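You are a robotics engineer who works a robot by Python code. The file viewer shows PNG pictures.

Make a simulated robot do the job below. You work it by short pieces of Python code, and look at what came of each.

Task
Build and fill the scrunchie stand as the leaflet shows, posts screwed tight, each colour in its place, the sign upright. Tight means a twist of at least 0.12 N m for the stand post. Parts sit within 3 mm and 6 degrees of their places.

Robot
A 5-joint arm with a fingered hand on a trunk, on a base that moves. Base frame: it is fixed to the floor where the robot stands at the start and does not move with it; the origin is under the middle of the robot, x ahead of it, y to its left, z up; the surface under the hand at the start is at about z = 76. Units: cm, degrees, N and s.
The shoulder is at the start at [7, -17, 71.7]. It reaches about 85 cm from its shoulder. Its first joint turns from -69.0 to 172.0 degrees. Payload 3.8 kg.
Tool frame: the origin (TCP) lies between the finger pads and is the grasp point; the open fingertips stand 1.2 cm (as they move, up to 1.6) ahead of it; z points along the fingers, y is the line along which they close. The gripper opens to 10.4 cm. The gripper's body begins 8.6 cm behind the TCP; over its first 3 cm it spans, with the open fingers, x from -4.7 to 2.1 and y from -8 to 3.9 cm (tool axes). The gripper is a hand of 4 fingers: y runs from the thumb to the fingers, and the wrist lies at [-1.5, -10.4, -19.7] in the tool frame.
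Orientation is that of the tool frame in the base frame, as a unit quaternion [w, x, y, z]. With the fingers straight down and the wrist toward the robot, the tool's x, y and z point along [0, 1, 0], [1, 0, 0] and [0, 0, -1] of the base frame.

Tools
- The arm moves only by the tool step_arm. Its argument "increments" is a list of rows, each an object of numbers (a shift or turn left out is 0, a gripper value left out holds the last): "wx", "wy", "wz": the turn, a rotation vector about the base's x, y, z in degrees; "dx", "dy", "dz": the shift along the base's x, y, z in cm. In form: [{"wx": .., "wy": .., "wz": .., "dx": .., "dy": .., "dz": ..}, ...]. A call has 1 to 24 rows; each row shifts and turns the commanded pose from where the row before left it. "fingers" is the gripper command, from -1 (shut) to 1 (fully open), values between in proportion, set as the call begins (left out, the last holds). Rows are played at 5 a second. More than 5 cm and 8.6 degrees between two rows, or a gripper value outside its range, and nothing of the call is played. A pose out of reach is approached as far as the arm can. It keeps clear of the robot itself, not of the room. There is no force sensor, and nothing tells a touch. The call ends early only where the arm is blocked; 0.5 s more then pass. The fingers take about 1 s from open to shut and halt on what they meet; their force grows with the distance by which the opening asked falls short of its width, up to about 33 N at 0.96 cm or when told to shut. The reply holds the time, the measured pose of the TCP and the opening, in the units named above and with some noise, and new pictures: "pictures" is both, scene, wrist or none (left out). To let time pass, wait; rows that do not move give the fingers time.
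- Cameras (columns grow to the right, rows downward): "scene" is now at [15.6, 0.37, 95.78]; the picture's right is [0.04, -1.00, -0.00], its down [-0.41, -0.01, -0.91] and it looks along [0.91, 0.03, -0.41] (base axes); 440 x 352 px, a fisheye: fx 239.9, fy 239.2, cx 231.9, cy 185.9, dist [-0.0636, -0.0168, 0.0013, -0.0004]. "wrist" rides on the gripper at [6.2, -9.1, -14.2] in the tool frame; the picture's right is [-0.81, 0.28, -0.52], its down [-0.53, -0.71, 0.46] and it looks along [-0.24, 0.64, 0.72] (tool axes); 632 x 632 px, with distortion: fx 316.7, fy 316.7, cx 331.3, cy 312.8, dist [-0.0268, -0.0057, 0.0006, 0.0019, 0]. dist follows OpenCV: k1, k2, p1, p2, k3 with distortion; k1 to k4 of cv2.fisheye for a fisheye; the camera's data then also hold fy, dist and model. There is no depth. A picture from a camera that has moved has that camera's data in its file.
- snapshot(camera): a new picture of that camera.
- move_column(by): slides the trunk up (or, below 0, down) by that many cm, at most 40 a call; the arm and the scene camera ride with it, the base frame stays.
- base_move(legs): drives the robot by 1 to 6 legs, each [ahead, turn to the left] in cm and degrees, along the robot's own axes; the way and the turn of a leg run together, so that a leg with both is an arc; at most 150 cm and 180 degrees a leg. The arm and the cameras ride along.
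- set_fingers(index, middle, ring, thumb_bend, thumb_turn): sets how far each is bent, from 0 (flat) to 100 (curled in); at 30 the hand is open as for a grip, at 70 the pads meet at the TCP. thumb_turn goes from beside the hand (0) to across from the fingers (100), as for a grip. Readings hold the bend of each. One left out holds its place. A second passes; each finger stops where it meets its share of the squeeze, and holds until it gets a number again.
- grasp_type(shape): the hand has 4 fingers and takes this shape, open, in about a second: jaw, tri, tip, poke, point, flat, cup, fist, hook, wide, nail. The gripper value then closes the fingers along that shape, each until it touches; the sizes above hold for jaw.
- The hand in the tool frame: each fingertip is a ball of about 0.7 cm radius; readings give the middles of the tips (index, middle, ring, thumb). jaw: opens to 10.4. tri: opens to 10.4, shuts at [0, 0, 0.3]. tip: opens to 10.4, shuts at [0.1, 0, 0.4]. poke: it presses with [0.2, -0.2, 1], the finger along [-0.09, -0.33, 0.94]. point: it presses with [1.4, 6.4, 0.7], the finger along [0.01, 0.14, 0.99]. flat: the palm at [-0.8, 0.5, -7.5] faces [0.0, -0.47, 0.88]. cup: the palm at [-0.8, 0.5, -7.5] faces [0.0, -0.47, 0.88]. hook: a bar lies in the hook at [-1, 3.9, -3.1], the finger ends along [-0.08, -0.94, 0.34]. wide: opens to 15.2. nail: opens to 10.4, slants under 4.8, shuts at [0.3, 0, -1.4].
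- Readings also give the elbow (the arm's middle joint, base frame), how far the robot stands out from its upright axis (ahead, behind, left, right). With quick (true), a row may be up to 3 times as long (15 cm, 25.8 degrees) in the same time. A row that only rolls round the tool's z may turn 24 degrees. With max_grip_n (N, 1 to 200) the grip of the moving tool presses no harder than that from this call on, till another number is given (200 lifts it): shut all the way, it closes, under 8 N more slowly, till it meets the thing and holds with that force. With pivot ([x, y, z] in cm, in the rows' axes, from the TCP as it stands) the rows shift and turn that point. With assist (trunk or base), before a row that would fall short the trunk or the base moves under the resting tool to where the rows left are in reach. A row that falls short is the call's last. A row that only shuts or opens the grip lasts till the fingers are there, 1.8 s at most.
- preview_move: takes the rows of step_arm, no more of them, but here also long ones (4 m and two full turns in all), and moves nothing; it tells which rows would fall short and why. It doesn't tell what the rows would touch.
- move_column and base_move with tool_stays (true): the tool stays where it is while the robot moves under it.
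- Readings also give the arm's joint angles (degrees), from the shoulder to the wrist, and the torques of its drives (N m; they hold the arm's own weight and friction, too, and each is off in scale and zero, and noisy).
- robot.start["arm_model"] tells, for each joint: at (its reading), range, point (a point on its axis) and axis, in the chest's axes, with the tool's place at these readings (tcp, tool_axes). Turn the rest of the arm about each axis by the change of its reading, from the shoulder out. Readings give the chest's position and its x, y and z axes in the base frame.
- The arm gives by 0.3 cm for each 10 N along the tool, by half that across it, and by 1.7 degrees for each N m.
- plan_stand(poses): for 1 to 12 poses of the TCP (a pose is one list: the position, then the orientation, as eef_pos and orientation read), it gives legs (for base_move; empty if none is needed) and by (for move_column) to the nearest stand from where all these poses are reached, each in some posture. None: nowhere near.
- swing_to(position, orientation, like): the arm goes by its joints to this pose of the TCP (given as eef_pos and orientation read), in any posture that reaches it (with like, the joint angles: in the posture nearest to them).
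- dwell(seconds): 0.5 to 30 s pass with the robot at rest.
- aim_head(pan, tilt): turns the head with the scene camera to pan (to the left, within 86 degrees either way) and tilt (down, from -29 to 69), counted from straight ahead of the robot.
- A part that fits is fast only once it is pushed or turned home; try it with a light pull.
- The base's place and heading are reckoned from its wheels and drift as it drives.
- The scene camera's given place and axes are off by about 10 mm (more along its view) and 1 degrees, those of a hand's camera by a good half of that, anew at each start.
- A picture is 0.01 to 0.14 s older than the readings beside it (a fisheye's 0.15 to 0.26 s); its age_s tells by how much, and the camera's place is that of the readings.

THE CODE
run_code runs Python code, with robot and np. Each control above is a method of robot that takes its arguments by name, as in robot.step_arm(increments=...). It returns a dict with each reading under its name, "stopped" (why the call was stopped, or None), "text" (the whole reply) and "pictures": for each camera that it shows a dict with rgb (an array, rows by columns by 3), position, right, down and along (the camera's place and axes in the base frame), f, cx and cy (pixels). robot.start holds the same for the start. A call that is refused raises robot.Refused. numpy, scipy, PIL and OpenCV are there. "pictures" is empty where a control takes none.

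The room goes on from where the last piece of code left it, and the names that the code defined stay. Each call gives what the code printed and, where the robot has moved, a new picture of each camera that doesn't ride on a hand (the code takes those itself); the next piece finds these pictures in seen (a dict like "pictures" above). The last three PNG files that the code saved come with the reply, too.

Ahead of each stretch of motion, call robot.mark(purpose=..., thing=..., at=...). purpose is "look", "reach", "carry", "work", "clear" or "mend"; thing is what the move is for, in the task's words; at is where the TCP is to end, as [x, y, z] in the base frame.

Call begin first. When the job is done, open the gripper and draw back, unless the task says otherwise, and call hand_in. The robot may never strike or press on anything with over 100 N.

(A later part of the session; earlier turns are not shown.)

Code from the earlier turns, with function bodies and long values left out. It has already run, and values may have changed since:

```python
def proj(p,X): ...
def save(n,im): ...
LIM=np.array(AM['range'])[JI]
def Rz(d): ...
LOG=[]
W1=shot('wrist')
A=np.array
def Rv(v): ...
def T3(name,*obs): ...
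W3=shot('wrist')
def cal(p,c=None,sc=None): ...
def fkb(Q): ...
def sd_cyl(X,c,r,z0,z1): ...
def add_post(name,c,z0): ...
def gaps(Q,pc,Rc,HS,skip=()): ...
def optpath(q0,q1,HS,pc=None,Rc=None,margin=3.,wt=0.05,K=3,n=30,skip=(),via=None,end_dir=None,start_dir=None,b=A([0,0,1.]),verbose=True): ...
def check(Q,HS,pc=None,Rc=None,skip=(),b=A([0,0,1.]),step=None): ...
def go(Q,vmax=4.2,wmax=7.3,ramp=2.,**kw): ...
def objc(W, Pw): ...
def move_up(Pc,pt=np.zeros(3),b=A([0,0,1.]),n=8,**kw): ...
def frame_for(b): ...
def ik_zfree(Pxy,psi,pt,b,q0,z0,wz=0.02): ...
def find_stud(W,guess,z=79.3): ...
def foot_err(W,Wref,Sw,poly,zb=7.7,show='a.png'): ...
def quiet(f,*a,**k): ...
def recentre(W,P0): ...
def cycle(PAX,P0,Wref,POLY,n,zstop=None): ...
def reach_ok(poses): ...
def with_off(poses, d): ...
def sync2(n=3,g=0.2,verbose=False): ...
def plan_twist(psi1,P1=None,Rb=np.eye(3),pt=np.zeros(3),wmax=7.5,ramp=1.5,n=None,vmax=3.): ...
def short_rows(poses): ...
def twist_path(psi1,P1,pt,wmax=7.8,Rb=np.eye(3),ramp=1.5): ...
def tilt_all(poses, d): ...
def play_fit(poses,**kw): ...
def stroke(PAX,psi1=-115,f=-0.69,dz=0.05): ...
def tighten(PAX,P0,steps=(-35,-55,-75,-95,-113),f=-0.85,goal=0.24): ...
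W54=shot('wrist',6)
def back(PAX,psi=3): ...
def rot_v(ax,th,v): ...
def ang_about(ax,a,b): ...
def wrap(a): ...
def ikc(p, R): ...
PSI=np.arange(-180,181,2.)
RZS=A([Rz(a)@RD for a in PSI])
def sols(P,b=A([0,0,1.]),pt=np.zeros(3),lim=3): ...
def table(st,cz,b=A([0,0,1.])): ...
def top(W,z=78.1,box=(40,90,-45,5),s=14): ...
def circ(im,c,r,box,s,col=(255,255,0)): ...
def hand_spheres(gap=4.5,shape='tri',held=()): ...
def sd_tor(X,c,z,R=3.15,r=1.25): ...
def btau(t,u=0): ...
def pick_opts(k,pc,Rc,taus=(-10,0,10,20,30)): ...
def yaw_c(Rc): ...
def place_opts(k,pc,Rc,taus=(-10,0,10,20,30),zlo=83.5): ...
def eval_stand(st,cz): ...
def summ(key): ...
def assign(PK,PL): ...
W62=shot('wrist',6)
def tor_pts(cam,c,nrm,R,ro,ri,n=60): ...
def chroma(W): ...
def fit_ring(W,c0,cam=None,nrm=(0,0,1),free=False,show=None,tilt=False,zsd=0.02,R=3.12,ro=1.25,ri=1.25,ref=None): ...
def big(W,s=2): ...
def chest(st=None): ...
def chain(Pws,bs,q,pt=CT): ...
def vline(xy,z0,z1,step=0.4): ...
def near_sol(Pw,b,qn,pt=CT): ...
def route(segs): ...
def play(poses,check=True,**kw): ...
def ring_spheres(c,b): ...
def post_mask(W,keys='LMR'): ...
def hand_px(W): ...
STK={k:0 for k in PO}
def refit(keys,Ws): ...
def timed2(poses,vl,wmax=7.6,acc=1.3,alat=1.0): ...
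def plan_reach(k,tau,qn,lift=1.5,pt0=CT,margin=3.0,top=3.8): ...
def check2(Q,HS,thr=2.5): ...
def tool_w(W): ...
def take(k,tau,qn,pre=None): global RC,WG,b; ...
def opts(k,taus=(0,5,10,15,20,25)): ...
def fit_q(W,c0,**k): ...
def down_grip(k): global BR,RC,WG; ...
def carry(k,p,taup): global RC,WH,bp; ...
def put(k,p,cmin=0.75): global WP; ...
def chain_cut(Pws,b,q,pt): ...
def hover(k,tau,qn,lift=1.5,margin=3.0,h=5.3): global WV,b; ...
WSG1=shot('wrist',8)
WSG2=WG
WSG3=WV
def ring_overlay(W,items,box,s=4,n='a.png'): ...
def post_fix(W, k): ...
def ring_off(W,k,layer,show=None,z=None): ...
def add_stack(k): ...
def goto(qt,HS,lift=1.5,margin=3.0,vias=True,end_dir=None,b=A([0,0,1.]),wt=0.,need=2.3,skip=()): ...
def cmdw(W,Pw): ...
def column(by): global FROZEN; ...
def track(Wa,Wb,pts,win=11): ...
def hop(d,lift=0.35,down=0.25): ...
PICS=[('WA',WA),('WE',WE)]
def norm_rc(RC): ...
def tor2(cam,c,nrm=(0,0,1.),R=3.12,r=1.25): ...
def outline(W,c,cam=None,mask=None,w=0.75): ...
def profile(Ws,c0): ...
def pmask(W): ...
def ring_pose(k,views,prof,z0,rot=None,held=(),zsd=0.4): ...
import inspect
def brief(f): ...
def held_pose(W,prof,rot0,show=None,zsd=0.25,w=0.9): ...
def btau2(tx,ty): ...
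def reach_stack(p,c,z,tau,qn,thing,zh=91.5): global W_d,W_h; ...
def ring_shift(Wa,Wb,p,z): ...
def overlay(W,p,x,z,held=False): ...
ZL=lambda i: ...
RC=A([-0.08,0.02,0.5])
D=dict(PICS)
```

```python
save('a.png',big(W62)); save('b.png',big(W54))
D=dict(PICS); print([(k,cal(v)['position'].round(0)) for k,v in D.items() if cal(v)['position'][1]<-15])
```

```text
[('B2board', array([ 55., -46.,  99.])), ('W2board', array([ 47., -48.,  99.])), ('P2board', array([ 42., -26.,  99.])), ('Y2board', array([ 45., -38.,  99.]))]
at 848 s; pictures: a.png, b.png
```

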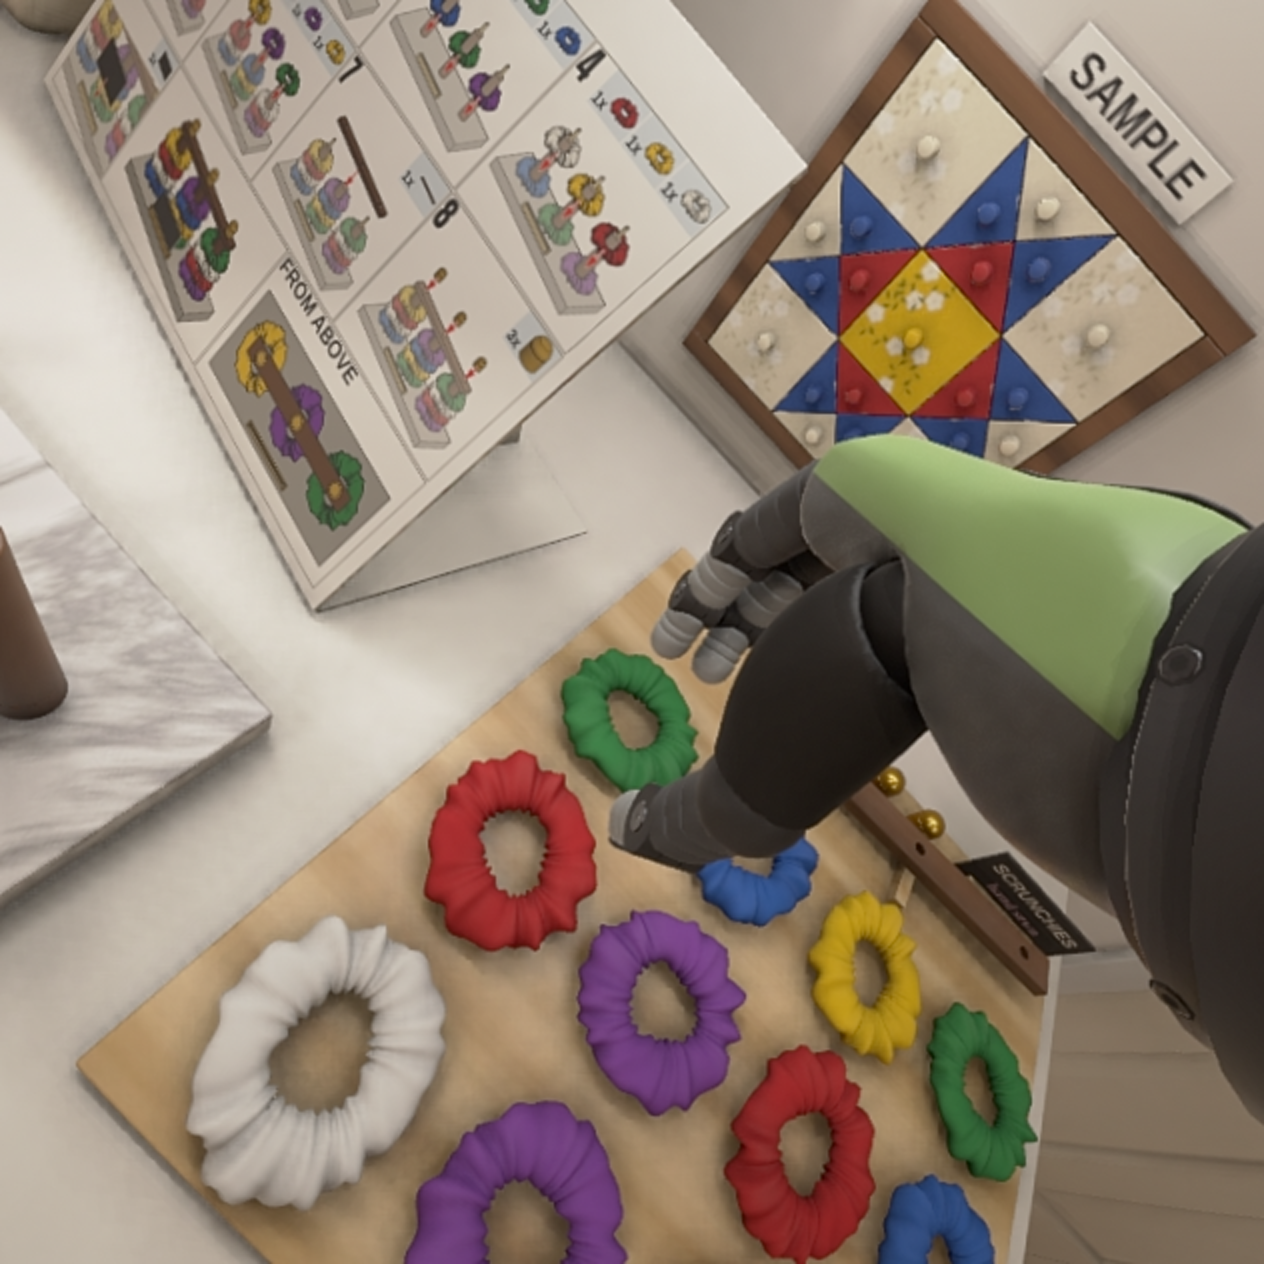

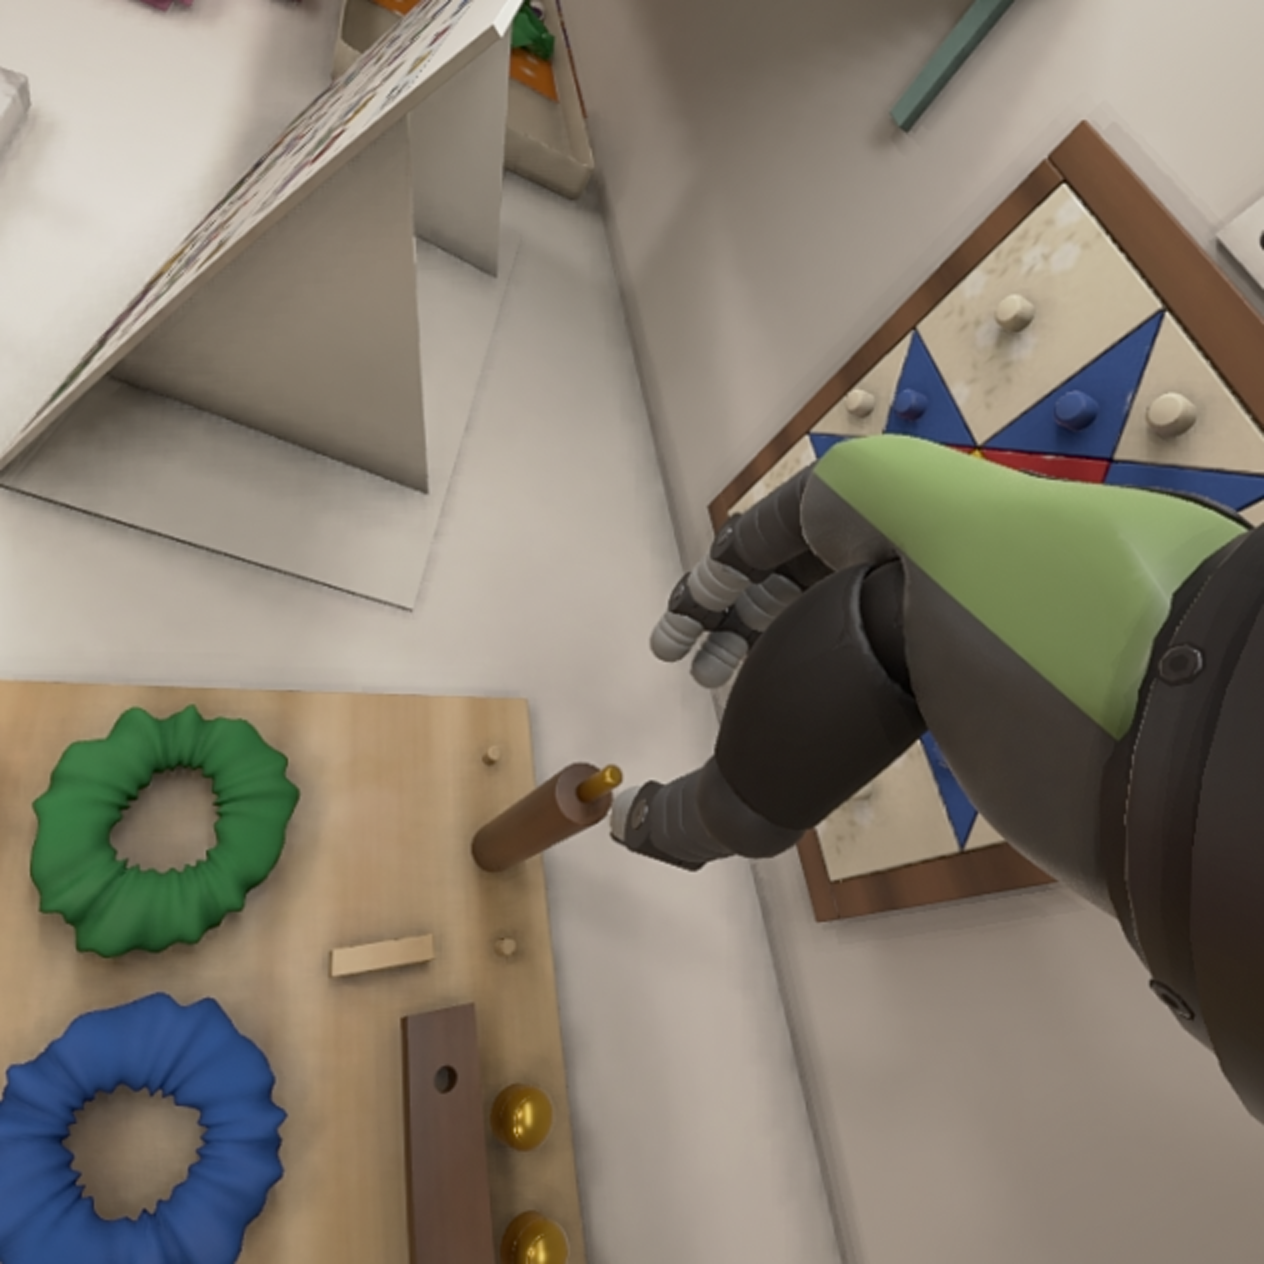

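```python
h=lambda x,y:((x-0.5)/2,(y-0.5)/2)
h3=T3('h3',(WSG1,h(552,549)),(WSG2,h(558,451)),(WSG3,h(968,915)),(W62,h(1025,953)))
h2=T3('h2',(WSG1,h(260,570)),(WSG2,h(192,483)),(W62,h(920,848)))
c_ft=T3('bar right front top',(WSG1,h(617,570)),(WSG2,h(637,474)),(WSG3,h(994,1000)))
c_bt=T3('bar right back top',(WSG1,h(602,523)),(WSG2,h(609,423)),(WSG3,h(1028,962)))
c_fb=T3('bar right front bot',(WSG1,h(614,583)),(WSG2,h(633,492)),(WSG3,h(977,1004)))
s_r=T3('sign top right',(WSG1,h(634,455)),(WSG2,h(644,337)),(WSG3,h(1132,964)),(W62,h(1095,951)))
s_l=T3('sign top left',(WSG1,h(393,444)),(WSG2,h(353,317)),(W62,h(1008,851)))
k3=T3('k3',(WSG1,h(274,508)),(WSG2,h(202,408)),(W62,h(931,823)))
k2=T3('k2',(WSG1,h(127,513)),(W62,h(891,780)))
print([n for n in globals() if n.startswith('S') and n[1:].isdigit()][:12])
for n in ('S1','S2','S3','S4','W0','W1','W2','W3'):
    if n in globals():
        W=globals()[n]; print(n,W['position'].round(0),W.get('st',{}).get('t'),proj(W,A([[80,-24,78.5]])).round(0))
```

```text
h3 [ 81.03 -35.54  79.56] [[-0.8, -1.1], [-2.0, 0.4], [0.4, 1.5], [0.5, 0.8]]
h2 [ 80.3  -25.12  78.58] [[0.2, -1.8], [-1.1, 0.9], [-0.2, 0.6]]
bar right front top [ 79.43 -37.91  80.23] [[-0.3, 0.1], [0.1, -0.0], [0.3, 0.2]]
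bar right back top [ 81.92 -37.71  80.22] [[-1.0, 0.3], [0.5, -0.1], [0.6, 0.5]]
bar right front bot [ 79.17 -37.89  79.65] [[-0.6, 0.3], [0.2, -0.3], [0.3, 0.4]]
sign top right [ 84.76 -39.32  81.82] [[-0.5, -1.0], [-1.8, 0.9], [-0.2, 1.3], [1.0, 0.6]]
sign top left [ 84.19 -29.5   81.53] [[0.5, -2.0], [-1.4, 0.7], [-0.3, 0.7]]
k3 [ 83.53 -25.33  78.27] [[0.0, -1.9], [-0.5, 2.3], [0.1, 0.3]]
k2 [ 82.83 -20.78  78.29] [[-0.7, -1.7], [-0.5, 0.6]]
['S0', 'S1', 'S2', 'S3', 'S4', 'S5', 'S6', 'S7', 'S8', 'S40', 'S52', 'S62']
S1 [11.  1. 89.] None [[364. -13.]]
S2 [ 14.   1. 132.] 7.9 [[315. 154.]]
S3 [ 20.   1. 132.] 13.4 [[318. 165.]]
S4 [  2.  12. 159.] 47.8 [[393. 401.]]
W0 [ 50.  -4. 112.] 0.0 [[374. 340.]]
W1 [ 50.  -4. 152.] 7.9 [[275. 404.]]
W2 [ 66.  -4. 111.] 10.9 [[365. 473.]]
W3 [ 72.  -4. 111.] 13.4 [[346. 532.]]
at 848 s; pictures: none, as the robot has not moved
```

```python
save('a.png',np.hstack([big(W1)[560:1160,250:850],big(W3)[600:1200,300:900]]))
print(robot.start['arm_model'])
```

```text
{'at': [126.99, -4.55, 0.0, 24.21, 0.0, -114.2, 4.55], 'range': [[-66.0, 170.0], [-23.0, 147.0], [0.0, 0.0], [2.0, 144.0], [0.0, 0.0], [-115.0, 115.0], [-172.0, 172.0]], 'point': [[7.0, -10.03, 0.01], [7.0, -16.95, 0.01], [15.11, -16.14, 6.12], [32.25, -14.25, 22.74], [39.19, -13.5, 29.25], [48.43, -12.1, 46.1], [51.74, -12.11, 41.71]], 'axis': [[0.0, -1.0, 0.0001], [0.6018, -0.0001, -0.7987], [0.0, 0.0, 0.0], [0.0634, -0.9968, 0.0478], [0.0, 0.0, 0.0], [0.0634, -0.9968, 0.0478], [0.6019, -0.0001, -0.7986]], 'slides': [False, False, False, False, False, False, False], 'tcp': [58.87, -10.61, 26.38], 'tool_axes': [[-0.0001, 1.0, -0.0001], [1.0, 0.0001, 0.0], [0.0, -0.0001, -1.0]]}
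at 848 s; pictures: a.png
```

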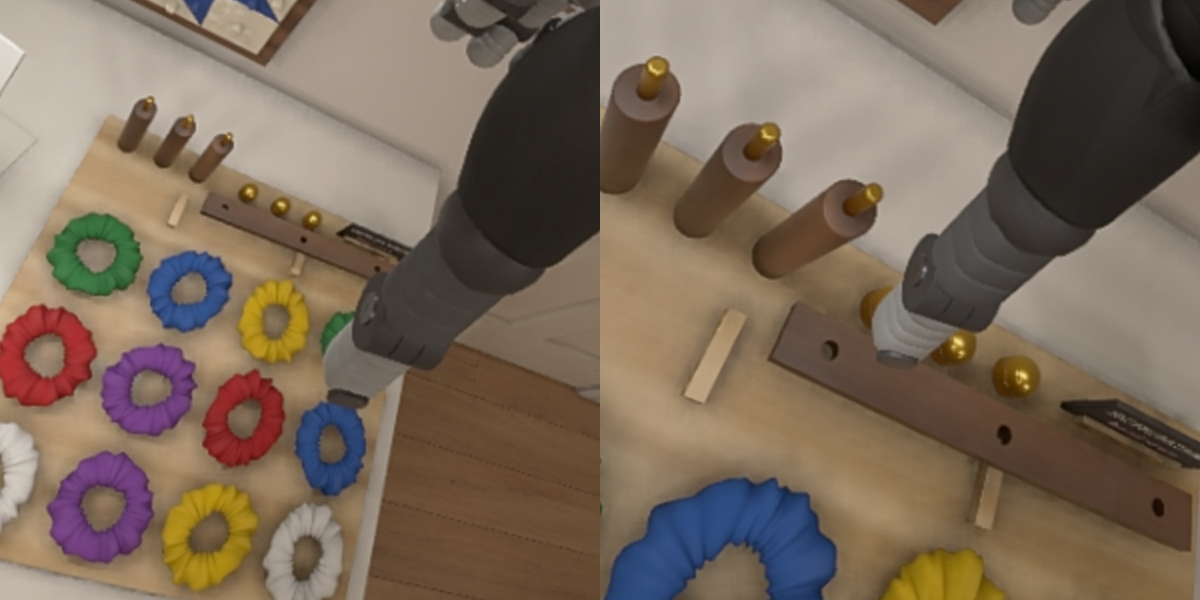

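```python
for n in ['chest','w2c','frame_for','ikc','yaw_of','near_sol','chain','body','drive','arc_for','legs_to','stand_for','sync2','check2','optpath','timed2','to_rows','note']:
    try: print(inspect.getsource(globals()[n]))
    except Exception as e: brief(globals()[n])
print(chest(), LOG[-1]['robot x, y, heading'], LOG[-1]['stands out'], LOG[-1]['chest position'], LIM, PSI[[0,1,-1]], RZS)
```

```text
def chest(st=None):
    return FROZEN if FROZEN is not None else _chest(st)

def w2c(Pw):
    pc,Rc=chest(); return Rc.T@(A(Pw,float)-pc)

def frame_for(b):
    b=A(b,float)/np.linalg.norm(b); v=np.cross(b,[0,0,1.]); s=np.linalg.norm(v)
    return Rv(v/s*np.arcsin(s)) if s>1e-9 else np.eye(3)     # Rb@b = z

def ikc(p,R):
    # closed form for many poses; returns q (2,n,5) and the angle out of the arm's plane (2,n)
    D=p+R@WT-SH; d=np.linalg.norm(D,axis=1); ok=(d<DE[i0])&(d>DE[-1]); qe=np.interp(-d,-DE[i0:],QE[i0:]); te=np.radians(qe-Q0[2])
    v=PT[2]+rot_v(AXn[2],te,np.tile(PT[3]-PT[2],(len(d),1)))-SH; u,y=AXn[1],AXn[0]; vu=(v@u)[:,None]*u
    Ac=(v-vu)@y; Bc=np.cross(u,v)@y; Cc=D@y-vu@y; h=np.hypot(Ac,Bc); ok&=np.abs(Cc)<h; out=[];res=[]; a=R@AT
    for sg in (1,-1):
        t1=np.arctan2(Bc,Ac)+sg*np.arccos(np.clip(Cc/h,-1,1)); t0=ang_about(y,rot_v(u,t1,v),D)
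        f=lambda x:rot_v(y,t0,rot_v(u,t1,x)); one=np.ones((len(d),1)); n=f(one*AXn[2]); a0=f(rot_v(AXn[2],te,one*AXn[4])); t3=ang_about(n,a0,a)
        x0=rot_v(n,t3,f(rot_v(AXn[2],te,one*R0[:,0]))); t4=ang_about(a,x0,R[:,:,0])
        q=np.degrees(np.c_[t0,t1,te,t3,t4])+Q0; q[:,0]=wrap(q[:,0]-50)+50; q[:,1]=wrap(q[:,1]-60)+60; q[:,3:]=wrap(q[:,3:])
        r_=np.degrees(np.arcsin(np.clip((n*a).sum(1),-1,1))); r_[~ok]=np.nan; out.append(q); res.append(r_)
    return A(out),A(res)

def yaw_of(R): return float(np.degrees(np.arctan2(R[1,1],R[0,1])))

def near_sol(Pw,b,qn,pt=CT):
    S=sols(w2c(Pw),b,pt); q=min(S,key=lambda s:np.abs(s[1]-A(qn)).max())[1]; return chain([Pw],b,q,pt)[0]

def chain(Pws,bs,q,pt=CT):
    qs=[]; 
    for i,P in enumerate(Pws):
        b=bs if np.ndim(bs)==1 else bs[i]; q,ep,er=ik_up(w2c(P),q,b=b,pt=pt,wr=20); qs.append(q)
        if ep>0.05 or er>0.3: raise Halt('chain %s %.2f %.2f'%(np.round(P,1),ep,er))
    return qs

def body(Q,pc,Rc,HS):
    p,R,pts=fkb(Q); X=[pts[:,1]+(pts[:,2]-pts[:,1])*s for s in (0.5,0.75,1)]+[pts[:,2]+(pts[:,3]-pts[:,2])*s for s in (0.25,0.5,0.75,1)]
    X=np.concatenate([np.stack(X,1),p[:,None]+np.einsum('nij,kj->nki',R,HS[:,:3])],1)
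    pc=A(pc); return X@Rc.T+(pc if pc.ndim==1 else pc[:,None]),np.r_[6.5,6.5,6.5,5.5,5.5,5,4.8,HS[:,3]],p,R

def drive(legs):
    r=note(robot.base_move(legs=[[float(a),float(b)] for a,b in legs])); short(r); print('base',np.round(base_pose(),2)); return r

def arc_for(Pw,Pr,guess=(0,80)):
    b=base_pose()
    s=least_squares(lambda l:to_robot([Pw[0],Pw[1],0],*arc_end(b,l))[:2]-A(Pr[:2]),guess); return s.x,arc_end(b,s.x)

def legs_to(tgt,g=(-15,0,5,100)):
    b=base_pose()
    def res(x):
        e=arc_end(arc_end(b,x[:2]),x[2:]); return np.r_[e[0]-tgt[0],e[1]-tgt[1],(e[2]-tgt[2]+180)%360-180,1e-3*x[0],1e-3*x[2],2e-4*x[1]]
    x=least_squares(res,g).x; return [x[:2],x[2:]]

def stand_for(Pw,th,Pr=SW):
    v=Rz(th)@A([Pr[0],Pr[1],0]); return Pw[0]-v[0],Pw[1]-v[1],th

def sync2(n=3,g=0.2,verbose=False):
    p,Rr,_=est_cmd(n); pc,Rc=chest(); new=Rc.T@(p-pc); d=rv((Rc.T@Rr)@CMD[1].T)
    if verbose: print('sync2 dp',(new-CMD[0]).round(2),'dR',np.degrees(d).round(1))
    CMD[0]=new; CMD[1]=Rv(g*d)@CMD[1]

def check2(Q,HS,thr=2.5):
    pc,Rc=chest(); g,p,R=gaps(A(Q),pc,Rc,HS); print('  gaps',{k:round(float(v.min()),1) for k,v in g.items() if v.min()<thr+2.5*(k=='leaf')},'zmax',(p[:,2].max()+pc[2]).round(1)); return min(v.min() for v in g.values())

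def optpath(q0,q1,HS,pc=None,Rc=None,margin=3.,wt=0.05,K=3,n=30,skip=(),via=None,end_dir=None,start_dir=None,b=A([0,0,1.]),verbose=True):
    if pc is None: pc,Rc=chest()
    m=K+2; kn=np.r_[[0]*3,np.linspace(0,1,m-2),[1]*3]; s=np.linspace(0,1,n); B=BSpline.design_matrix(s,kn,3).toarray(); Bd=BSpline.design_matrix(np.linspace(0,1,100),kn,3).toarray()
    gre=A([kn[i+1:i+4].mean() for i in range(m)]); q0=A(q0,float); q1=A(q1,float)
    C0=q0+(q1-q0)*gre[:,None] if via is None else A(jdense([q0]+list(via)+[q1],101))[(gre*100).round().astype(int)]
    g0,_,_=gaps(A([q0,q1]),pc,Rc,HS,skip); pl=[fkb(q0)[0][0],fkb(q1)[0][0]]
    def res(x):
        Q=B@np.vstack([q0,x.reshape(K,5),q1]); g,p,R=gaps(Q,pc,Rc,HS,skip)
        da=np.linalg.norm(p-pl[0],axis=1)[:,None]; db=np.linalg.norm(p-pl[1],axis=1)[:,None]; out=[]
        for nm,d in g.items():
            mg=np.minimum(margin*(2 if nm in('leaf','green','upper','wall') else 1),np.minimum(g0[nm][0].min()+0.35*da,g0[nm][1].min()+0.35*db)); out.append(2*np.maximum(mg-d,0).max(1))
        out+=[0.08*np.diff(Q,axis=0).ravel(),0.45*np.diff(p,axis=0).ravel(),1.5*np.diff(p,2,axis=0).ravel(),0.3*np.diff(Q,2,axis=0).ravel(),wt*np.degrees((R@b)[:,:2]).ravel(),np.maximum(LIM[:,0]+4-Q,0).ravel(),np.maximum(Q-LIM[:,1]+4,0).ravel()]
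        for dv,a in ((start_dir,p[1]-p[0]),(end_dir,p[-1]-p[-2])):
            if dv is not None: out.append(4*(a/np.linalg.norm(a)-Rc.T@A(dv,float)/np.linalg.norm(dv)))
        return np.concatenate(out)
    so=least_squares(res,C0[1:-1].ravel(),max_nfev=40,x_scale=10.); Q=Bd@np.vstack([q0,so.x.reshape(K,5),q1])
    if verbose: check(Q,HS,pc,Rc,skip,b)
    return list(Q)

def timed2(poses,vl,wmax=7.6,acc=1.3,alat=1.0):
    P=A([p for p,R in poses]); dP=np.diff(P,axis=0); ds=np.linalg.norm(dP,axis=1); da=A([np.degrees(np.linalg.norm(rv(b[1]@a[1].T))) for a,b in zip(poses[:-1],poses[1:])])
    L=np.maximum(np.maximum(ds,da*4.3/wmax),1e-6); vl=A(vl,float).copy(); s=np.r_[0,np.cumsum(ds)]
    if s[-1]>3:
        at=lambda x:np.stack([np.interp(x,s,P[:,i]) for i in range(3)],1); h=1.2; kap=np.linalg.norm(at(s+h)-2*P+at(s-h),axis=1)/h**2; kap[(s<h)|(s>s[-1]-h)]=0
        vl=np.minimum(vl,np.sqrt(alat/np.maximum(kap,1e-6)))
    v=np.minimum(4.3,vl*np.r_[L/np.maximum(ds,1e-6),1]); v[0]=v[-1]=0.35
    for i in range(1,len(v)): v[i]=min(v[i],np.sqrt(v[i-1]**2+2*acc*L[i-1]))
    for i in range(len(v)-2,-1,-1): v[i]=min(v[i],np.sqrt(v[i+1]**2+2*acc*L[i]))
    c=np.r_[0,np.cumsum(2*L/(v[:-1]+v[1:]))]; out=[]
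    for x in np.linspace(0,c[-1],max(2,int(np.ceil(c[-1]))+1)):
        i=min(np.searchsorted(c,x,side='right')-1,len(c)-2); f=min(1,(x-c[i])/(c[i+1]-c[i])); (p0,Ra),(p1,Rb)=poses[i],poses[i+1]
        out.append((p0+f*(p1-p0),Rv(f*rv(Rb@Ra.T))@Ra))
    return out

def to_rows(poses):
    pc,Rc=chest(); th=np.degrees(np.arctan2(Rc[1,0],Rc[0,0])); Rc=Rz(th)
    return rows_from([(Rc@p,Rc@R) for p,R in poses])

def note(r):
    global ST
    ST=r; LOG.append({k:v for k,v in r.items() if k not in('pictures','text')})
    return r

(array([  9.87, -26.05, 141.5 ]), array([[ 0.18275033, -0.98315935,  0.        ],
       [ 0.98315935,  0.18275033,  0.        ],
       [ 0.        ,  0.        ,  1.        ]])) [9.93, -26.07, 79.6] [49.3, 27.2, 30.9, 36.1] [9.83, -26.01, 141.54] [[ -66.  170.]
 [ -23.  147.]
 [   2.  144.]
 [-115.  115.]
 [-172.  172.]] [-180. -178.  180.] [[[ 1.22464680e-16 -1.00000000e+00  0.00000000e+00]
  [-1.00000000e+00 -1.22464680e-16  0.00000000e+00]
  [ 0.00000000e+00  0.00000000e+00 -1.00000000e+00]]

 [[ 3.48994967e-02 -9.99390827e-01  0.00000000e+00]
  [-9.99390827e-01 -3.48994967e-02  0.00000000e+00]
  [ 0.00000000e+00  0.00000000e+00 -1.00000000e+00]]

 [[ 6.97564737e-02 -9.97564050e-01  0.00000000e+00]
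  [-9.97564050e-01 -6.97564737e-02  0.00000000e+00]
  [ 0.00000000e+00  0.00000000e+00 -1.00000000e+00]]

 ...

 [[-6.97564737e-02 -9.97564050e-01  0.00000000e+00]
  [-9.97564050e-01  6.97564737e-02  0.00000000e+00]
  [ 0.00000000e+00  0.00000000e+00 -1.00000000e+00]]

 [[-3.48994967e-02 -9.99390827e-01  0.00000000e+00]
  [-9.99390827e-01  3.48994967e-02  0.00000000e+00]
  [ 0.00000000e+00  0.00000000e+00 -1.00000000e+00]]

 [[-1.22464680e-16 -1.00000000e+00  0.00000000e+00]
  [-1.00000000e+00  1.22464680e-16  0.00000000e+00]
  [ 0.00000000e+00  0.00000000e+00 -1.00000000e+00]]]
at 848 s; pictures: none, as the robot has not moved
```

```python
def Rtool(yaw,tau=0,phi=0):
    # z down, tool y along world yaw; tau about tool y, phi about tool x
    c,s=np.cos(np.radians(yaw)),np.sin(np.radians(yaw)); R=A([[-s,c,0],[c,s,0],[0,0,-1.]])
    return R@Rv(A([0,1,0.])*np.radians(tau))@Rv(A([1,0,0.])*np.radians(phi))
def scan(Pw,Rw,base,S=np.arange(-30,75,1.0),Z=np.arange(60,149,4.0),lim=4,show=True):
    bx,by,th=base; Rc=Rz(th); out=[]
    for z in Z:
        pcs=np.c_[bx+S*Rc[0,0],by+S*Rc[1,0],0*S+z]; P=(A(Pw)-pcs)@Rc; R=np.tile(Rc.T@Rw,(len(S),1,1)); q,r_=ikc(P,R); row=[]
        for k in range(2):
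            for i in np.nonzero(r_[k,:-1]*r_[k,1:]<=0)[0]:
                f=r_[k,i]/(r_[k,i]-r_[k,i+1]); qq=q[k,i]+f*(q[k,i+1]-q[k,i])
                if np.abs(q[k,i+1]-q[k,i]).max()<25 and (qq>LIM[:,0]+lim).all() and (qq<LIM[:,1]-lim).all(): row.append((round(float(S[i]+f*(S[1]-S[0])),1),qq.round(0).astype(int).tolist())); out.append((z,S[i]+f*(S[1]-S[0]),qq))
        if row and show: print(' z',z,row)
    return out
print(Rtool(0).round(2), btau(10), Rtool(0,10).T@A([0,0,-1.]))
B0=(9.87,-26.05,79.47)
print('pick'); scan([80.4,-27.5,78.9],Rtool(6),B0)
print('place'); o=scan([45.15,21.38,89.3],Rtool(6),B0)
```

```text
[[ 0.  1.  0.]
 [ 1.  0.  0.]
 [ 0.  0. -1.]] [-0.17364818  0.          0.98480775] [-0.17364818  0.          0.98480775]
pick
 z 92.0 [(36.0, [126, 120, 62, -110, -58])]
 z 96.0 [(37.7, [129, 123, 59, -106, -62])]
 z 100.0 [(38.8, [131, 125, 55, -101, -65])]
 z 104.0 [(39.5, [134, 127, 52, -96, -67])]
 z 108.0 [(39.7, [136, 128, 48, -91, -70])]
 z 112.0 [(39.5, [138, 130, 44, -86, -72])]
 z 116.0 [(38.9, [141, 131, 40, -80, -75])]
 z 120.0 [(37.8, [143, 133, 36, -74, -77])]
 z 124.0 [(36.1, [145, 134, 31, -68, -79])]
 z 128.0 [(33.8, [147, 135, 25, -60, -80])]
 z 132.0 [(1.6, [-61, 68, 70, -18, 132])]
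 z 136.0 [(5.4, [-51, 57, 59, -12, 118])]
 z 140.0 [(9.3, [-40, 49, 41, -1, 106])]
place
at 848 s; pictures: none, as the robot has not moved
```

```python
def stands(Pw,Rw,th,z,lim=6,X=np.arange(-45,16,2.0),Y=np.arange(-60,90,1.0)):
    Rc=Rz(th); out=[]; XX,YY=np.meshgrid(X,Y,indexing='ij'); pcs=np.c_[XX.ravel(),YY.ravel(),0*XX.ravel()+z]; P=(A(Pw)-pcs)@Rc; R=np.tile(Rc.T@Rw,(len(P),1,1)); q,r_=ikc(P,R)
    q=q.reshape(2,len(X),len(Y),5); r_=r_.reshape(2,len(X),len(Y))
    for k in range(2):
        for i,j in zip(*np.nonzero(r_[k,:,:-1]*r_[k,:,1:]<=0)):
            f=r_[k,i,j]/(r_[k,i,j]-r_[k,i,j+1]); qq=q[k,i,j]+f*(q[k,i,j+1]-q[k,i,j])
            if np.abs(q[k,i,j+1]-q[k,i,j]).max()<25 and (qq>LIM[:,0]+lim).all() and (qq<LIM[:,1]-lim).all(): out.append((X[i],Y[j]+f*(Y[1]-Y[0]),qq))
    return out
PB=[45.15,21.38,89.3]
for th in (80,70,60,50,40,30,20,6):
    for z in (130,141.5,148):
        o=stands(PB,Rtool(6),th,z,X=np.arange(-30,16,5.0))
        print('th',th,'z',z,[(int(x),round(y),q.round(0).astype(int).tolist()) for x,y,q in o][:8])
```

```text
th 80 z 130 [(-20, 59, [141, 132, 33, -72, -75]), (-15, 61, [147, 135, 46, -82, -80]), (-10, 61, [152, 137, 59, -91, -84]), (-5, 59, [158, 140, 73, -100, -89]), (-30, -20, [48, 41, 25, -54, 47]), (-25, -22, [39, 39, 45, -67, 54]), (-20, -22, [31, 37, 62, -77, 59]), (-15, -21, [22, 36, 77, -86, 64])]
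th 80 z 141.5 [(-15, 55, [155, 139, 37, -66, -87]), (-10, 55, [163, 141, 53, -76, -92]), (-25, -16, [32, 37, 31, -48, 58]), (-20, -16, [20, 36, 53, -60, 65]), (-15, -14, [9, 35, 72, -69, 72]), (-10, -10, [-4, 36, 89, -76, 80]), (-5, -1, [-25, 41, 107, -78, 93]), (-5, 9, [-46, 53, 113, -69, 113])]
th 80 z 148 [(-15, 50, [162, 141, 32, -56, -91]), (-25, 32, [-45, 52, 46, -3, 112]), (-25, 39, [-39, 48, 24, 15, 106]), (-20, -11, [13, 35, 47, -48, 69]), (-20, 22, [-49, 55, 71, -26, 116]), (-15, -7, [-2, 36, 69, -57, 78]), (-15, 16, [-45, 53, 84, -41, 112])]
th 70 z 130 [(-15, 67, [141, 130, 28, -74, -81]), (-10, 68, [145, 133, 40, -83, -85]), (-5, 68, [149, 136, 52, -92, -90]), (0, 67, [154, 138, 65, -101, -94]), (-30, -14, [42, 35, 42, -62, 45]), (-25, -15, [33, 34, 61, -73, 51]), (-20, -14, [24, 33, 76, -82, 55]), (-15, -11, [16, 33, 91, -89, 60])]
th 70 z 141.5 [(-10, 63, [153, 137, 31, -67, -93]), (-5, 63, [159, 140, 45, -78, -97]), (-30, -8, [40, 35, 20, -38, 47]), (-25, -9, [25, 33, 48, -54, 55]), (-25, 31, [-59, 71, 70, -15, 125]), (-25, 51, [-45, 55, 23, 26, 106]), (-20, -7, [13, 33, 68, -63, 61]), (-15, -4, [1, 34, 84, -70, 68])]
th 70 z 148 [(-10, 58, [159, 140, 26, -58, -98]), (-25, -4, [22, 33, 37, -40, 57]), (-20, -1, [7, 33, 60, -51, 65]), (-20, 30, [-45, 55, 69, -20, 106]), (-15, 4, [-10, 36, 79, -55, 75]), (-15, 22, [-41, 51, 84, -38, 100])]
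th 60 z 130 [(-5, 75, [142, 130, 31, -82, -90]), (0, 75, [145, 133, 42, -90, -94]), (5, 74, [150, 136, 53, -99, -98]), (10, 72, [154, 139, 66, -108, -103]), (-30, -7, [39, 30, 54, -66, 40]), (-30, 56, [-57, 74, 28, 31, 119]), (-25, -6, [29, 29, 71, -76, 45]), (-20, -5, [20, 29, 86, -83, 50])]
th 60 z 141.5 [(-5, 70, [149, 136, 19, -65, -97]), (0, 71, [153, 139, 33, -76, -102]), (-30, -1, [35, 30, 34, -44, 42]), (-25, -1, [21, 29, 58, -56, 49]), (-20, 1, [10, 30, 76, -63, 55]), (-20, 34, [-55, 72, 83, -24, 117]), (-20, 59, [-45, 57, 26, 29, 99]), (-15, 5, [-3, 32, 90, -68, 61])]
th 60 z 148 [(-25, 4, [20, 29, 45, -42, 50]), (-20, 7, [5, 31, 66, -49, 57]), (-15, 12, [-11, 34, 82, -52, 66]), (-15, 32, [-41, 52, 81, -29, 94])]
th 50 z 130 [(10, 81, [144, 133, 40, -95, -101]), (15, 79, [148, 137, 51, -103, -106]), (-30, 1, [37, 25, 60, -68, 34]), (-25, 2, [27, 25, 77, -76, 38]), (-25, 64, [-55, 76, 32, 32, 112]), (-20, 3, [18, 25, 92, -83, 42]), (-15, 6, [10, 26, 105, -88, 46]), (-10, 9, [0, 28, 117, -91, 50])]
th 50 z 141.5 [(10, 76, [151, 139, 30, -80, -109]), (-30, 5, [34, 25, 40, -45, 35]), (-25, 6, [21, 25, 62, -56, 41]), (-20, 9, [10, 26, 79, -62, 46]), (-15, 12, [-2, 28, 92, -65, 51]), (-15, 39, [-52, 70, 90, -27, 105]), (-15, 65, [-46, 60, 33, 28, 94]), (-10, 17, [-15, 32, 104, -65, 59])]
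th 50 z 148 [(-25, 10, [21, 25, 48, -41, 41]), (-20, 13, [7, 26, 67, -48, 47]), (-15, 17, [-6, 29, 81, -50, 54]), (-10, 26, [-25, 37, 92, -45, 67]), (-10, 34, [-36, 47, 89, -34, 79]), (-10, 63, [-39, 51, 32, 26, 83])]
th 40 z 130 [(15, 85, [139, 129, 25, -89, -104]), (-30, 8, [37, 20, 63, -68, 27]), (-25, 9, [28, 20, 80, -75, 30]), (-20, 11, [19, 20, 94, -81, 33]), (-20, 69, [-54, 80, 39, 31, 108]), (-15, 13, [10, 21, 106, -86, 36]), (-15, 75, [-52, 74, 28, 41, 101]), (-10, 15, [1, 23, 118, -89, 40])]
th 40 z 141.5 [(-30, 12, [36, 20, 40, -44, 27]), (-25, 13, [23, 20, 63, -54, 31]), (-20, 15, [12, 21, 79, -60, 35]), (-15, 17, [2, 22, 91, -63, 39]), (-10, 21, [-9, 25, 102, -64, 45]), (-10, 45, [-50, 68, 94, -25, 95]), (-10, 69, [-48, 63, 45, 23, 90]), (-5, 26, [-23, 32, 111, -61, 54])]
th 40 z 148 [(-25, 15, [25, 20, 46, -39, 31]), (-20, 17, [12, 21, 65, -46, 35]), (-15, 20, [0, 23, 79, -49, 40]), (-10, 25, [-12, 27, 90, -49, 46]), (-5, 34, [-31, 38, 96, -40, 61]), (-5, 39, [-36, 44, 93, -32, 69]), (-5, 66, [-43, 53, 47, 18, 79]), (0, 71, [-40, 50, 30, 34, 75])]
th 30 z 130 [(-20, 61, [-57, 96, 69, 7, 116]), (-5, 37, [-60, 106, 127, -51, 126]), (-30, 15, [39, 14, 62, -66, 18]), (-25, 16, [29, 14, 79, -74, 21]), (-20, 17, [21, 15, 93, -80, 23]), (-15, 18, [12, 15, 105, -84, 25]), (-10, 20, [4, 16, 116, -87, 28]), (-10, 78, [-53, 79, 38, 38, 98])]
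th 30 z 141.5 [(-30, 18, [40, 14, 35, -41, 18]), (-25, 18, [26, 14, 60, -52, 22]), (-20, 20, [16, 15, 76, -58, 24]), (-15, 21, [6, 16, 89, -61, 27]), (-10, 24, [-4, 18, 100, -63, 30]), (-5, 27, [-14, 21, 109, -62, 35]), (-5, 53, [-50, 68, 93, -18, 87]), (-5, 69, [-49, 68, 61, 14, 86])]
th 30 z 148 [(-25, 20, [30, 14, 40, -35, 21]), (-20, 22, [17, 15, 61, -44, 24]), (-15, 24, [6, 16, 75, -48, 27]), (-10, 26, [-4, 18, 87, -49, 31]), (-5, 30, [-15, 21, 95, -48, 36]), (0, 36, [-28, 29, 101, -42, 45]), (0, 57, [-45, 54, 79, -7, 72]), (0, 59, [-45, 55, 76, -3, 73])]
th 20 z 130 [(-10, 50, [-57, 108, 106, -25, 119]), (-5, 46, [-56, 105, 119, -37, 116]), (0, 44, [-55, 96, 128, -47, 107]), (-30, 21, [42, 8, 57, -63, 10]), (-25, 22, [32, 8, 75, -71, 12]), (-20, 23, [24, 9, 90, -77, 13]), (-15, 24, [15, 9, 102, -82, 14]), (-10, 25, [7, 10, 113, -85, 16])]
th 20 z 141.5 [(-30, 23, [50, 9, 18, -31, 9]), (-25, 23, [31, 8, 54, -49, 12]), (-20, 24, [20, 9, 71, -56, 14]), (-15, 25, [11, 9, 85, -60, 15]), (-10, 27, [2, 10, 96, -62, 17]), (-5, 29, [-7, 11, 105, -62, 19]), (0, 31, [-17, 14, 113, -61, 22]), (5, 33, [-27, 18, 119, -57, 27])]
th 20 z 148 [(-25, 24, [38, 8, 27, -29, 11]), (-20, 25, [22, 9, 55, -41, 13]), (-15, 27, [12, 9, 70, -46, 15]), (-10, 28, [2, 10, 82, -48, 17]), (-5, 30, [-7, 11, 92, -49, 19]), (0, 32, [-16, 14, 99, -47, 22]), (5, 35, [-26, 18, 105, -44, 27]), (10, 44, [-40, 32, 105, -31, 42])]
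th 6 z 130 [(0, 60, [-53, 102, 108, -18, 102]), (0, 75, [-53, 96, 77, 13, 96]), (-30, 29, [50, 0, 42, -56, 0]), (-25, 30, [38, 0, 66, -67, 0]), (-20, 30, [29, 0, 82, -74, 0]), (-15, 31, [20, 0, 96, -79, 0]), (-10, 31, [13, 0, 107, -83, 0]), (-5, 32, [5, 0, 117, -85, 0])]
th 6 z 141.5 [(-25, 30, [41, 0, 38, -41, 0]), (-20, 30, [27, 0, 61, -52, 0]), (-15, 31, [17, 0, 77, -57, 0]), (-10, 31, [8, 0, 89, -60, 0]), (-5, 32, [0, 0, 99, -62, 0]), (0, 32, [-9, 0, 108, -62, 0]), (5, 33, [-17, 0, 115, -61, 0]), (10, 33, [-26, 0, 121, -58, 0])]
th 6 z 148 [(-20, 30, [32, 0, 40, -35, 0]), (-15, 31, [19, 0, 60, -43, 0]), (-10, 31, [10, 0, 74, -47, 0]), (-5, 32, [1, 0, 85, -49, 0]), (0, 32, [-8, 0, 94, -49, 0]), (5, 33, [-16, 0, 101, -48, 0]), (10, 33, [-24, 0, 107, -45, 0]), (15, 34, [-33, 0, 111, -41, 0])]
at 848 s; pictures: none, as the robot has not moved
```

```python
PK=[80.4,-27.5,78.9]
for th in (80,85,90,95,100,105):
    for z in (132,136,140):
        o=stands(PK,Rtool(6),th,z,X=np.arange(6,17,2.0),lim=4); o=[s for s in o if s[2][0]<60]
        print('pick th',th,'z',z,[(int(x),round(y,1),q.round(0).astype(int).tolist()) for x,y,q in o][:6])
for th in (90,95,100,105):
    for z in (134,138,140,142,146):
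        o=stands(PB,Rtool(6),th,z,X=np.arange(0,15,2.0),lim=4); o=[s for s in o if s[2][0]<60]
        print('place th',th,'z',z,[(int(x),round(y,1),q.round(0).astype(int).tolist()) for x,y,q in o][-5:])
```

```text
pick th 80 z 132 [(8, np.float64(-21.3), [-59, 65, 60, -10, 129]), (10, np.float64(-24.7), [-62, 68, 69, -18, 133])]
pick th 80 z 136 [(10, np.float64(-19.3), [-50, 56, 54, -8, 117]), (10, np.float64(-7.5), [-40, 49, 19, 21, 106]), (12, np.float64(-23.2), [-52, 58, 64, -17, 120]), (14, np.float64(-25.8), [-53, 59, 71, -24, 121]), (16, np.float64(-28.0), [-53, 59, 77, -30, 121])]
pick th 80 z 140 [(12, np.float64(-57.0), [22, 36, 24, -33, 64]), (12, np.float64(-19.5), [-41, 49, 47, -6, 107]), (12, np.float64(-10.4), [-33, 45, 19, 17, 100]), (14, np.float64(-57.0), [15, 35, 38, -40, 69]), (14, np.float64(-24.3), [-42, 50, 59, -18, 109]), (16, np.float64(-56.1), [8, 35, 48, -45, 73])]
pick th 85 z 132 [(6, np.float64(-20.5), [-57, 60, 48, -1, 128]), (6, np.float64(-11.6), [-48, 53, 23, 19, 118]), (8, np.float64(-25.3), [-62, 65, 61, -12, 134])]
pick th 85 z 136 [(8, np.float64(-16.1), [-46, 51, 33, 8, 115]), (8, np.float64(-15.9), [-46, 51, 33, 8, 115]), (10, np.float64(-23.6), [-52, 56, 55, -11, 123]), (12, np.float64(-26.7), [-54, 58, 64, -19, 125]), (14, np.float64(-29.0), [-55, 58, 71, -25, 126]), (16, np.float64(-30.8), [-55, 59, 77, -31, 126])]
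pick th 85 z 140 [(12, np.float64(-24.2), [-43, 49, 49, -10, 113]), (14, np.float64(-27.9), [-44, 50, 59, -19, 114]), (16, np.float64(-30.7), [-44, 50, 66, -26, 114])]
pick th 90 z 132 [(6, np.float64(-24.6), [-60, 60, 49, -3, 133])]
pick th 90 z 136 [(8, np.float64(-22.6), [-50, 52, 41, 0, 123]), (10, np.float64(-27.0), [-54, 55, 55, -12, 127]), (12, np.float64(-29.7), [-56, 57, 64, -19, 130]), (14, np.float64(-31.7), [-57, 58, 70, -25, 131]), (16, np.float64(-33.3), [-58, 58, 76, -31, 131])]
pick th 90 z 140 [(10, np.float64(-21.4), [-39, 46, 28, 5, 112]), (10, np.float64(-20.0), [-37, 45, 23, 9, 110]), (12, np.float64(-27.7), [-45, 49, 49, -12, 117]), (14, np.float64(-30.7), [-46, 50, 58, -20, 119]), (16, np.float64(-33.2), [-47, 50, 65, -26, 119])]
pick th 95 z 132 [(6, np.float64(-27.6), [-61, 58, 48, -3, 137])]
pick th 95 z 136 [(8, np.float64(-26.0), [-52, 51, 41, -1, 127]), (10, np.float64(-29.8), [-56, 54, 54, -12, 131]), (12, np.float64(-32.2), [-58, 56, 62, -19, 134]), (14, np.float64(-34.0), [-60, 57, 69, -25, 136]), (16, np.float64(-35.5), [-61, 57, 74, -30, 136])]
pick th 95 z 140 [(10, np.float64(-25.7), [-41, 45, 30, 2, 117]), (10, np.float64(-22.1), [-35, 43, 15, 13, 112]), (12, np.float64(-30.4), [-46, 48, 47, -12, 122]), (14, np.float64(-33.1), [-48, 49, 56, -19, 123]), (16, np.float64(-35.2), [-49, 49, 63, -26, 124])]
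pick th 100 z 132 [(6, np.float64(-30.0), [-62, 55, 45, -2, 140])]
pick th 100 z 136 [(8, np.float64(-28.5), [-53, 49, 38, 0, 130]), (10, np.float64(-32.2), [-57, 52, 51, -11, 135]), (12, np.float64(-34.4), [-60, 54, 60, -18, 138]), (14, np.float64(-36.1), [-62, 55, 67, -24, 140])]
pick th 100 z 140 [(10, np.float64(-28.0), [-41, 44, 26, 4, 120]), (12, np.float64(-32.6), [-48, 47, 45, -10, 126]), (14, np.float64(-35.1), [-50, 48, 54, -18, 128]), (16, np.float64(-37.0), [-51, 48, 61, -24, 129])]
pick th 105 z 132 [(6, np.float64(-31.7), [-62, 52, 40, 1, 142])]
pick th 105 z 136 [(8, np.float64(-30.3), [-52, 47, 32, 3, 132]), (10, np.float64(-34.1), [-58, 50, 48, -9, 138]), (12, np.float64(-36.3), [-61, 52, 57, -16, 141])]
pick th 105 z 140 [(12, np.float64(-34.5), [-48, 45, 41, -8, 129]), (14, np.float64(-36.8), [-52, 46, 51, -16, 132]), (16, np.float64(-38.6), [-53, 47, 58, -23, 133])]
place th 90 z 134 [(0, np.float64(-18.5), [-2, 37, 104, -99, 86]), (2, np.float64(-15.3), [-8, 37, 112, -101, 90]), (4, np.float64(-11.0), [-17, 39, 120, -103, 95]), (6, np.float64(-2.9), [-34, 44, 132, -102, 108]), (6, np.float64(1.7), [-46, 49, 136, -98, 118])]
place th 90 z 138 [(0, np.float64(-13.8), [-12, 38, 105, -92, 93]), (2, np.float64(-8.8), [-22, 40, 114, -93, 99]), (2, np.float64(4.3), [-53, 54, 126, -84, 126])]
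place th 90 z 140 [(0, np.float64(-10.1), [-19, 39, 107, -88, 97]), (0, np.float64(4.5), [-52, 54, 120, -78, 125])]
place th 90 z 142 []
place th 90 z 146 []
place th 95 z 134 [(2, np.float64(-23.4), [2, 37, 99, -100, 88]), (4, np.float64(-20.3), [-4, 37, 107, -103, 92]), (6, np.float64(-16.1), [-12, 38, 116, -106, 96]), (8, np.float64(-8.8), [-26, 40, 127, -107, 105]), (8, np.float64(0.1), [-47, 48, 137, -100, 122])]
place th 95 z 138 [(0, np.float64(-22.3), [-1, 37, 93, -91, 90]), (2, np.float64(-19.1), [-7, 37, 101, -94, 94]), (4, np.float64(-14.4), [-16, 38, 110, -96, 99]), (4, np.float64(2.5), [-54, 53, 127, -86, 129])]
place th 95 z 140 [(0, np.float64(-19.8), [-6, 37, 94, -88, 93]), (0, np.float64(5.3), [-62, 59, 120, -75, 138]), (2, np.float64(-15.8), [-14, 38, 103, -91, 98]), (2, np.float64(2.7), [-54, 53, 121, -81, 129])]
place th 95 z 142 [(0, np.float64(-16.6), [-12, 38, 95, -85, 96]), (0, np.float64(2.7), [-53, 52, 115, -75, 128]), (2, np.float64(-9.8), [-25, 40, 107, -86, 105]), (2, np.float64(-2.8), [-40, 45, 114, -83, 116])]
place th 95 z 146 []
place th 100 z 134 [(4, np.float64(-28.6), [6, 37, 92, -99, 89]), (6, np.float64(-25.8), [1, 37, 100, -103, 93]), (8, np.float64(-22.0), [-5, 37, 109, -107, 96]), (10, np.float64(-16.1), [-16, 38, 120, -110, 103]), (10, np.float64(-0.9), [-49, 47, 138, -102, 127])]
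place th 100 z 138 [(4, np.float64(-24.8), [-2, 37, 94, -95, 94]), (6, np.float64(-20.9), [-9, 37, 103, -98, 99]), (6, np.float64(1.1), [-56, 51, 128, -89, 133]), (8, np.float64(-13.8), [-22, 38, 115, -100, 107]), (8, np.float64(-4.8), [-41, 44, 126, -96, 120])]
place th 100 z 140 [(2, np.float64(-25.5), [0, 37, 87, -89, 93]), (4, np.float64(-22.1), [-7, 37, 95, -92, 97]), (4, np.float64(1.3), [-56, 51, 123, -83, 134]), (6, np.float64(-16.6), [-17, 38, 106, -95, 104]), (6, np.float64(-3.1), [-45, 45, 122, -89, 123])]
place th 100 z 142 [(0, np.float64(3.5), [-61, 55, 115, -72, 139]), (2, np.float64(-22.8), [-5, 37, 88, -86, 96]), (2, np.float64(1.3), [-55, 51, 117, -77, 133]), (4, np.float64(-18.1), [-14, 37, 98, -89, 102]), (4, np.float64(-2.5), [-46, 46, 116, -83, 124])]
place th 100 z 146 [(0, np.float64(-19.1), [-11, 37, 84, -78, 100]), (0, np.float64(-2.4), [-44, 45, 104, -72, 122])]
place th 105 z 134 [(6, np.float64(-33.9), [11, 38, 83, -98, 90]), (8, np.float64(-31.5), [7, 37, 91, -102, 93]), (10, np.float64(-28.4), [2, 37, 99, -106, 96]), (12, np.float64(-23.8), [-6, 36, 109, -110, 101]), (12, np.float64(-1.8), [-51, 46, 139, -104, 132])]
place th 105 z 138 [(6, np.float64(-30.7), [5, 37, 85, -94, 94]), (8, np.float64(-27.6), [-1, 37, 93, -98, 98]), (8, np.float64(-0.1), [-58, 50, 129, -91, 137]), (10, np.float64(-22.9), [-9, 37, 104, -102, 103]), (10, np.float64(-4.1), [-47, 44, 128, -97, 128])]
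place th 105 z 140 [(6, np.float64(0.1), [-58, 50, 124, -85, 138]), (8, np.float64(-24.6), [-7, 36, 96, -96, 101]), (8, np.float64(-3.2), [-49, 45, 123, -90, 130]), (10, np.float64(-16.3), [-22, 37, 111, -99, 110]), (10, np.float64(-10.9), [-32, 39, 118, -97, 117])]
place th 105 z 142 [(4, np.float64(0.1), [-57, 49, 118, -79, 137]), (6, np.float64(-25.6), [-5, 36, 88, -90, 100]), (6, np.float64(-2.8), [-50, 45, 118, -85, 130]), (8, np.float64(-19.8), [-16, 37, 100, -93, 107]), (8, np.float64(-8.2), [-38, 41, 115, -91, 121])]
place th 105 z 146 [(0, np.float64(-0.2), [-53, 47, 105, -69, 133]), (2, np.float64(-26.1), [-3, 37, 74, -78, 99]), (2, np.float64(-2.8), [-48, 44, 106, -74, 129]), (4, np.float64(-21.8), [-11, 37, 85, -81, 104]), (4, np.float64(-6.9), [-39, 41, 105, -79, 122])]
at 848 s; pictures: none, as the robot has not moved
```

```python
def zfor(Pw,Rw,base,Z=np.arange(100,148.6,0.5),lim=3):
    bx,by,th=base; Rc=Rz(th); pcs=np.c_[0*Z+bx,0*Z+by,Z]; P=(A(Pw)-pcs)@Rc; q,r_=ikc(P,np.tile(Rc.T@Rw,(len(Z),1,1))); out=[]
    for k in range(2):
        for i in np.nonzero(r_[k,:-1]*r_[k,1:]<=0)[0]:
            f=r_[k,i]/(r_[k,i]-r_[k,i+1]); qq=q[k,i]+f*(q[k,i+1]-q[k,i])
            if np.abs(q[k,i+1]-q[k,i]).max()<25 and (qq>LIM[:,0]+lim).all() and (qq<LIM[:,1]-lim).all(): out.append((Z[i]+f*(Z[1]-Z[0]),qq,(r_[k,i+1]-r_[k,i])/(Z[1]-Z[0])))
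    return out
fm=lambda o:[(round(float(z),1),q.round(0).astype(int).tolist(),round(float(s),2)) for z,q,s in o if q[0]<70]
for base in [(9.87,-26.05,98),(9.87,-26.05,101),(9.87,-26.05,104),(9.87,-26.05,107),(10,-29,104),(11,-30,106)]:
    print(base)
    print('  bar pick',fm(zfor(PK,Rtool(6),base)),'place',fm(zfor([45.4,19,89.3],Rtool(6),base)))
    for tau in (-20,-10,0,10,20):
        print('  sign tau',tau,'pick',fm(zfor([84.4,-34.4,80.6],Rtool(6,tau),base)),'place',fm(zfor([38.8,21,82.0],Rtool(6,tau),base)))
```

```text
(9.87, -26.05, 98)
  bar pick [(140.0, [-39, 44, 23, 6, 117], -2.1)] place []
  sign tau -20 pick [] place []
  sign tau -10 pick [] place []
  sign tau 0 pick [] place []
  sign tau 10 pick [] place []
  sign tau 20 pick [] place []
(9.87, -26.05, 101)
  bar pick [] place []
  sign tau -20 pick [] place []
  sign tau -10 pick [] place []
  sign tau 0 pick [] place []
  sign tau 10 pick [] place []
  sign tau 20 pick [] place []
(9.87, -26.05, 104)
  bar pick [] place [(136.6, [-7, 37, 104, -103, 100], 1.14)]
  sign tau -20 pick [] place []
  sign tau -10 pick [] place []
  sign tau 0 pick [] place []
  sign tau 10 pick [] place []
  sign tau 20 pick [] place []
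(9.87, -26.05, 107)
  bar pick [] place [(141.0, [-10, 36, 97, -96, 105], 1.19)]
  sign tau -20 pick [] place []
  sign tau -10 pick [(132.0, [-62, 44, 26, 9, 132], -1.24)] place []
  sign tau 0 pick [] place []
  sign tau 10 pick [] place []
  sign tau 20 pick [] place [(119.2, [-12, 43, 128, -110, 119], 1.54)]
(10, -29, 104)
  bar pick [] place [(134.2, [-1, 37, 102, -106, 97], 1.0)]
  sign tau -20 pick [] place []
  sign tau -10 pick [] place []
  sign tau 0 pick [] place []
  sign tau 10 pick [] place []
  sign tau 20 pick [] place []
(11, -30, 106)
  bar pick [] place [(135.3, [-1, 37, 100, -105, 99], 1.01)]
  sign tau -20 pick [] place []
  sign tau -10 pick [] place []
  sign tau 0 pick [] place []
  sign tau 10 pick [] place []
  sign tau 20 pick [] place []
at 848 s; pictures: none, as the robot has not moved
```

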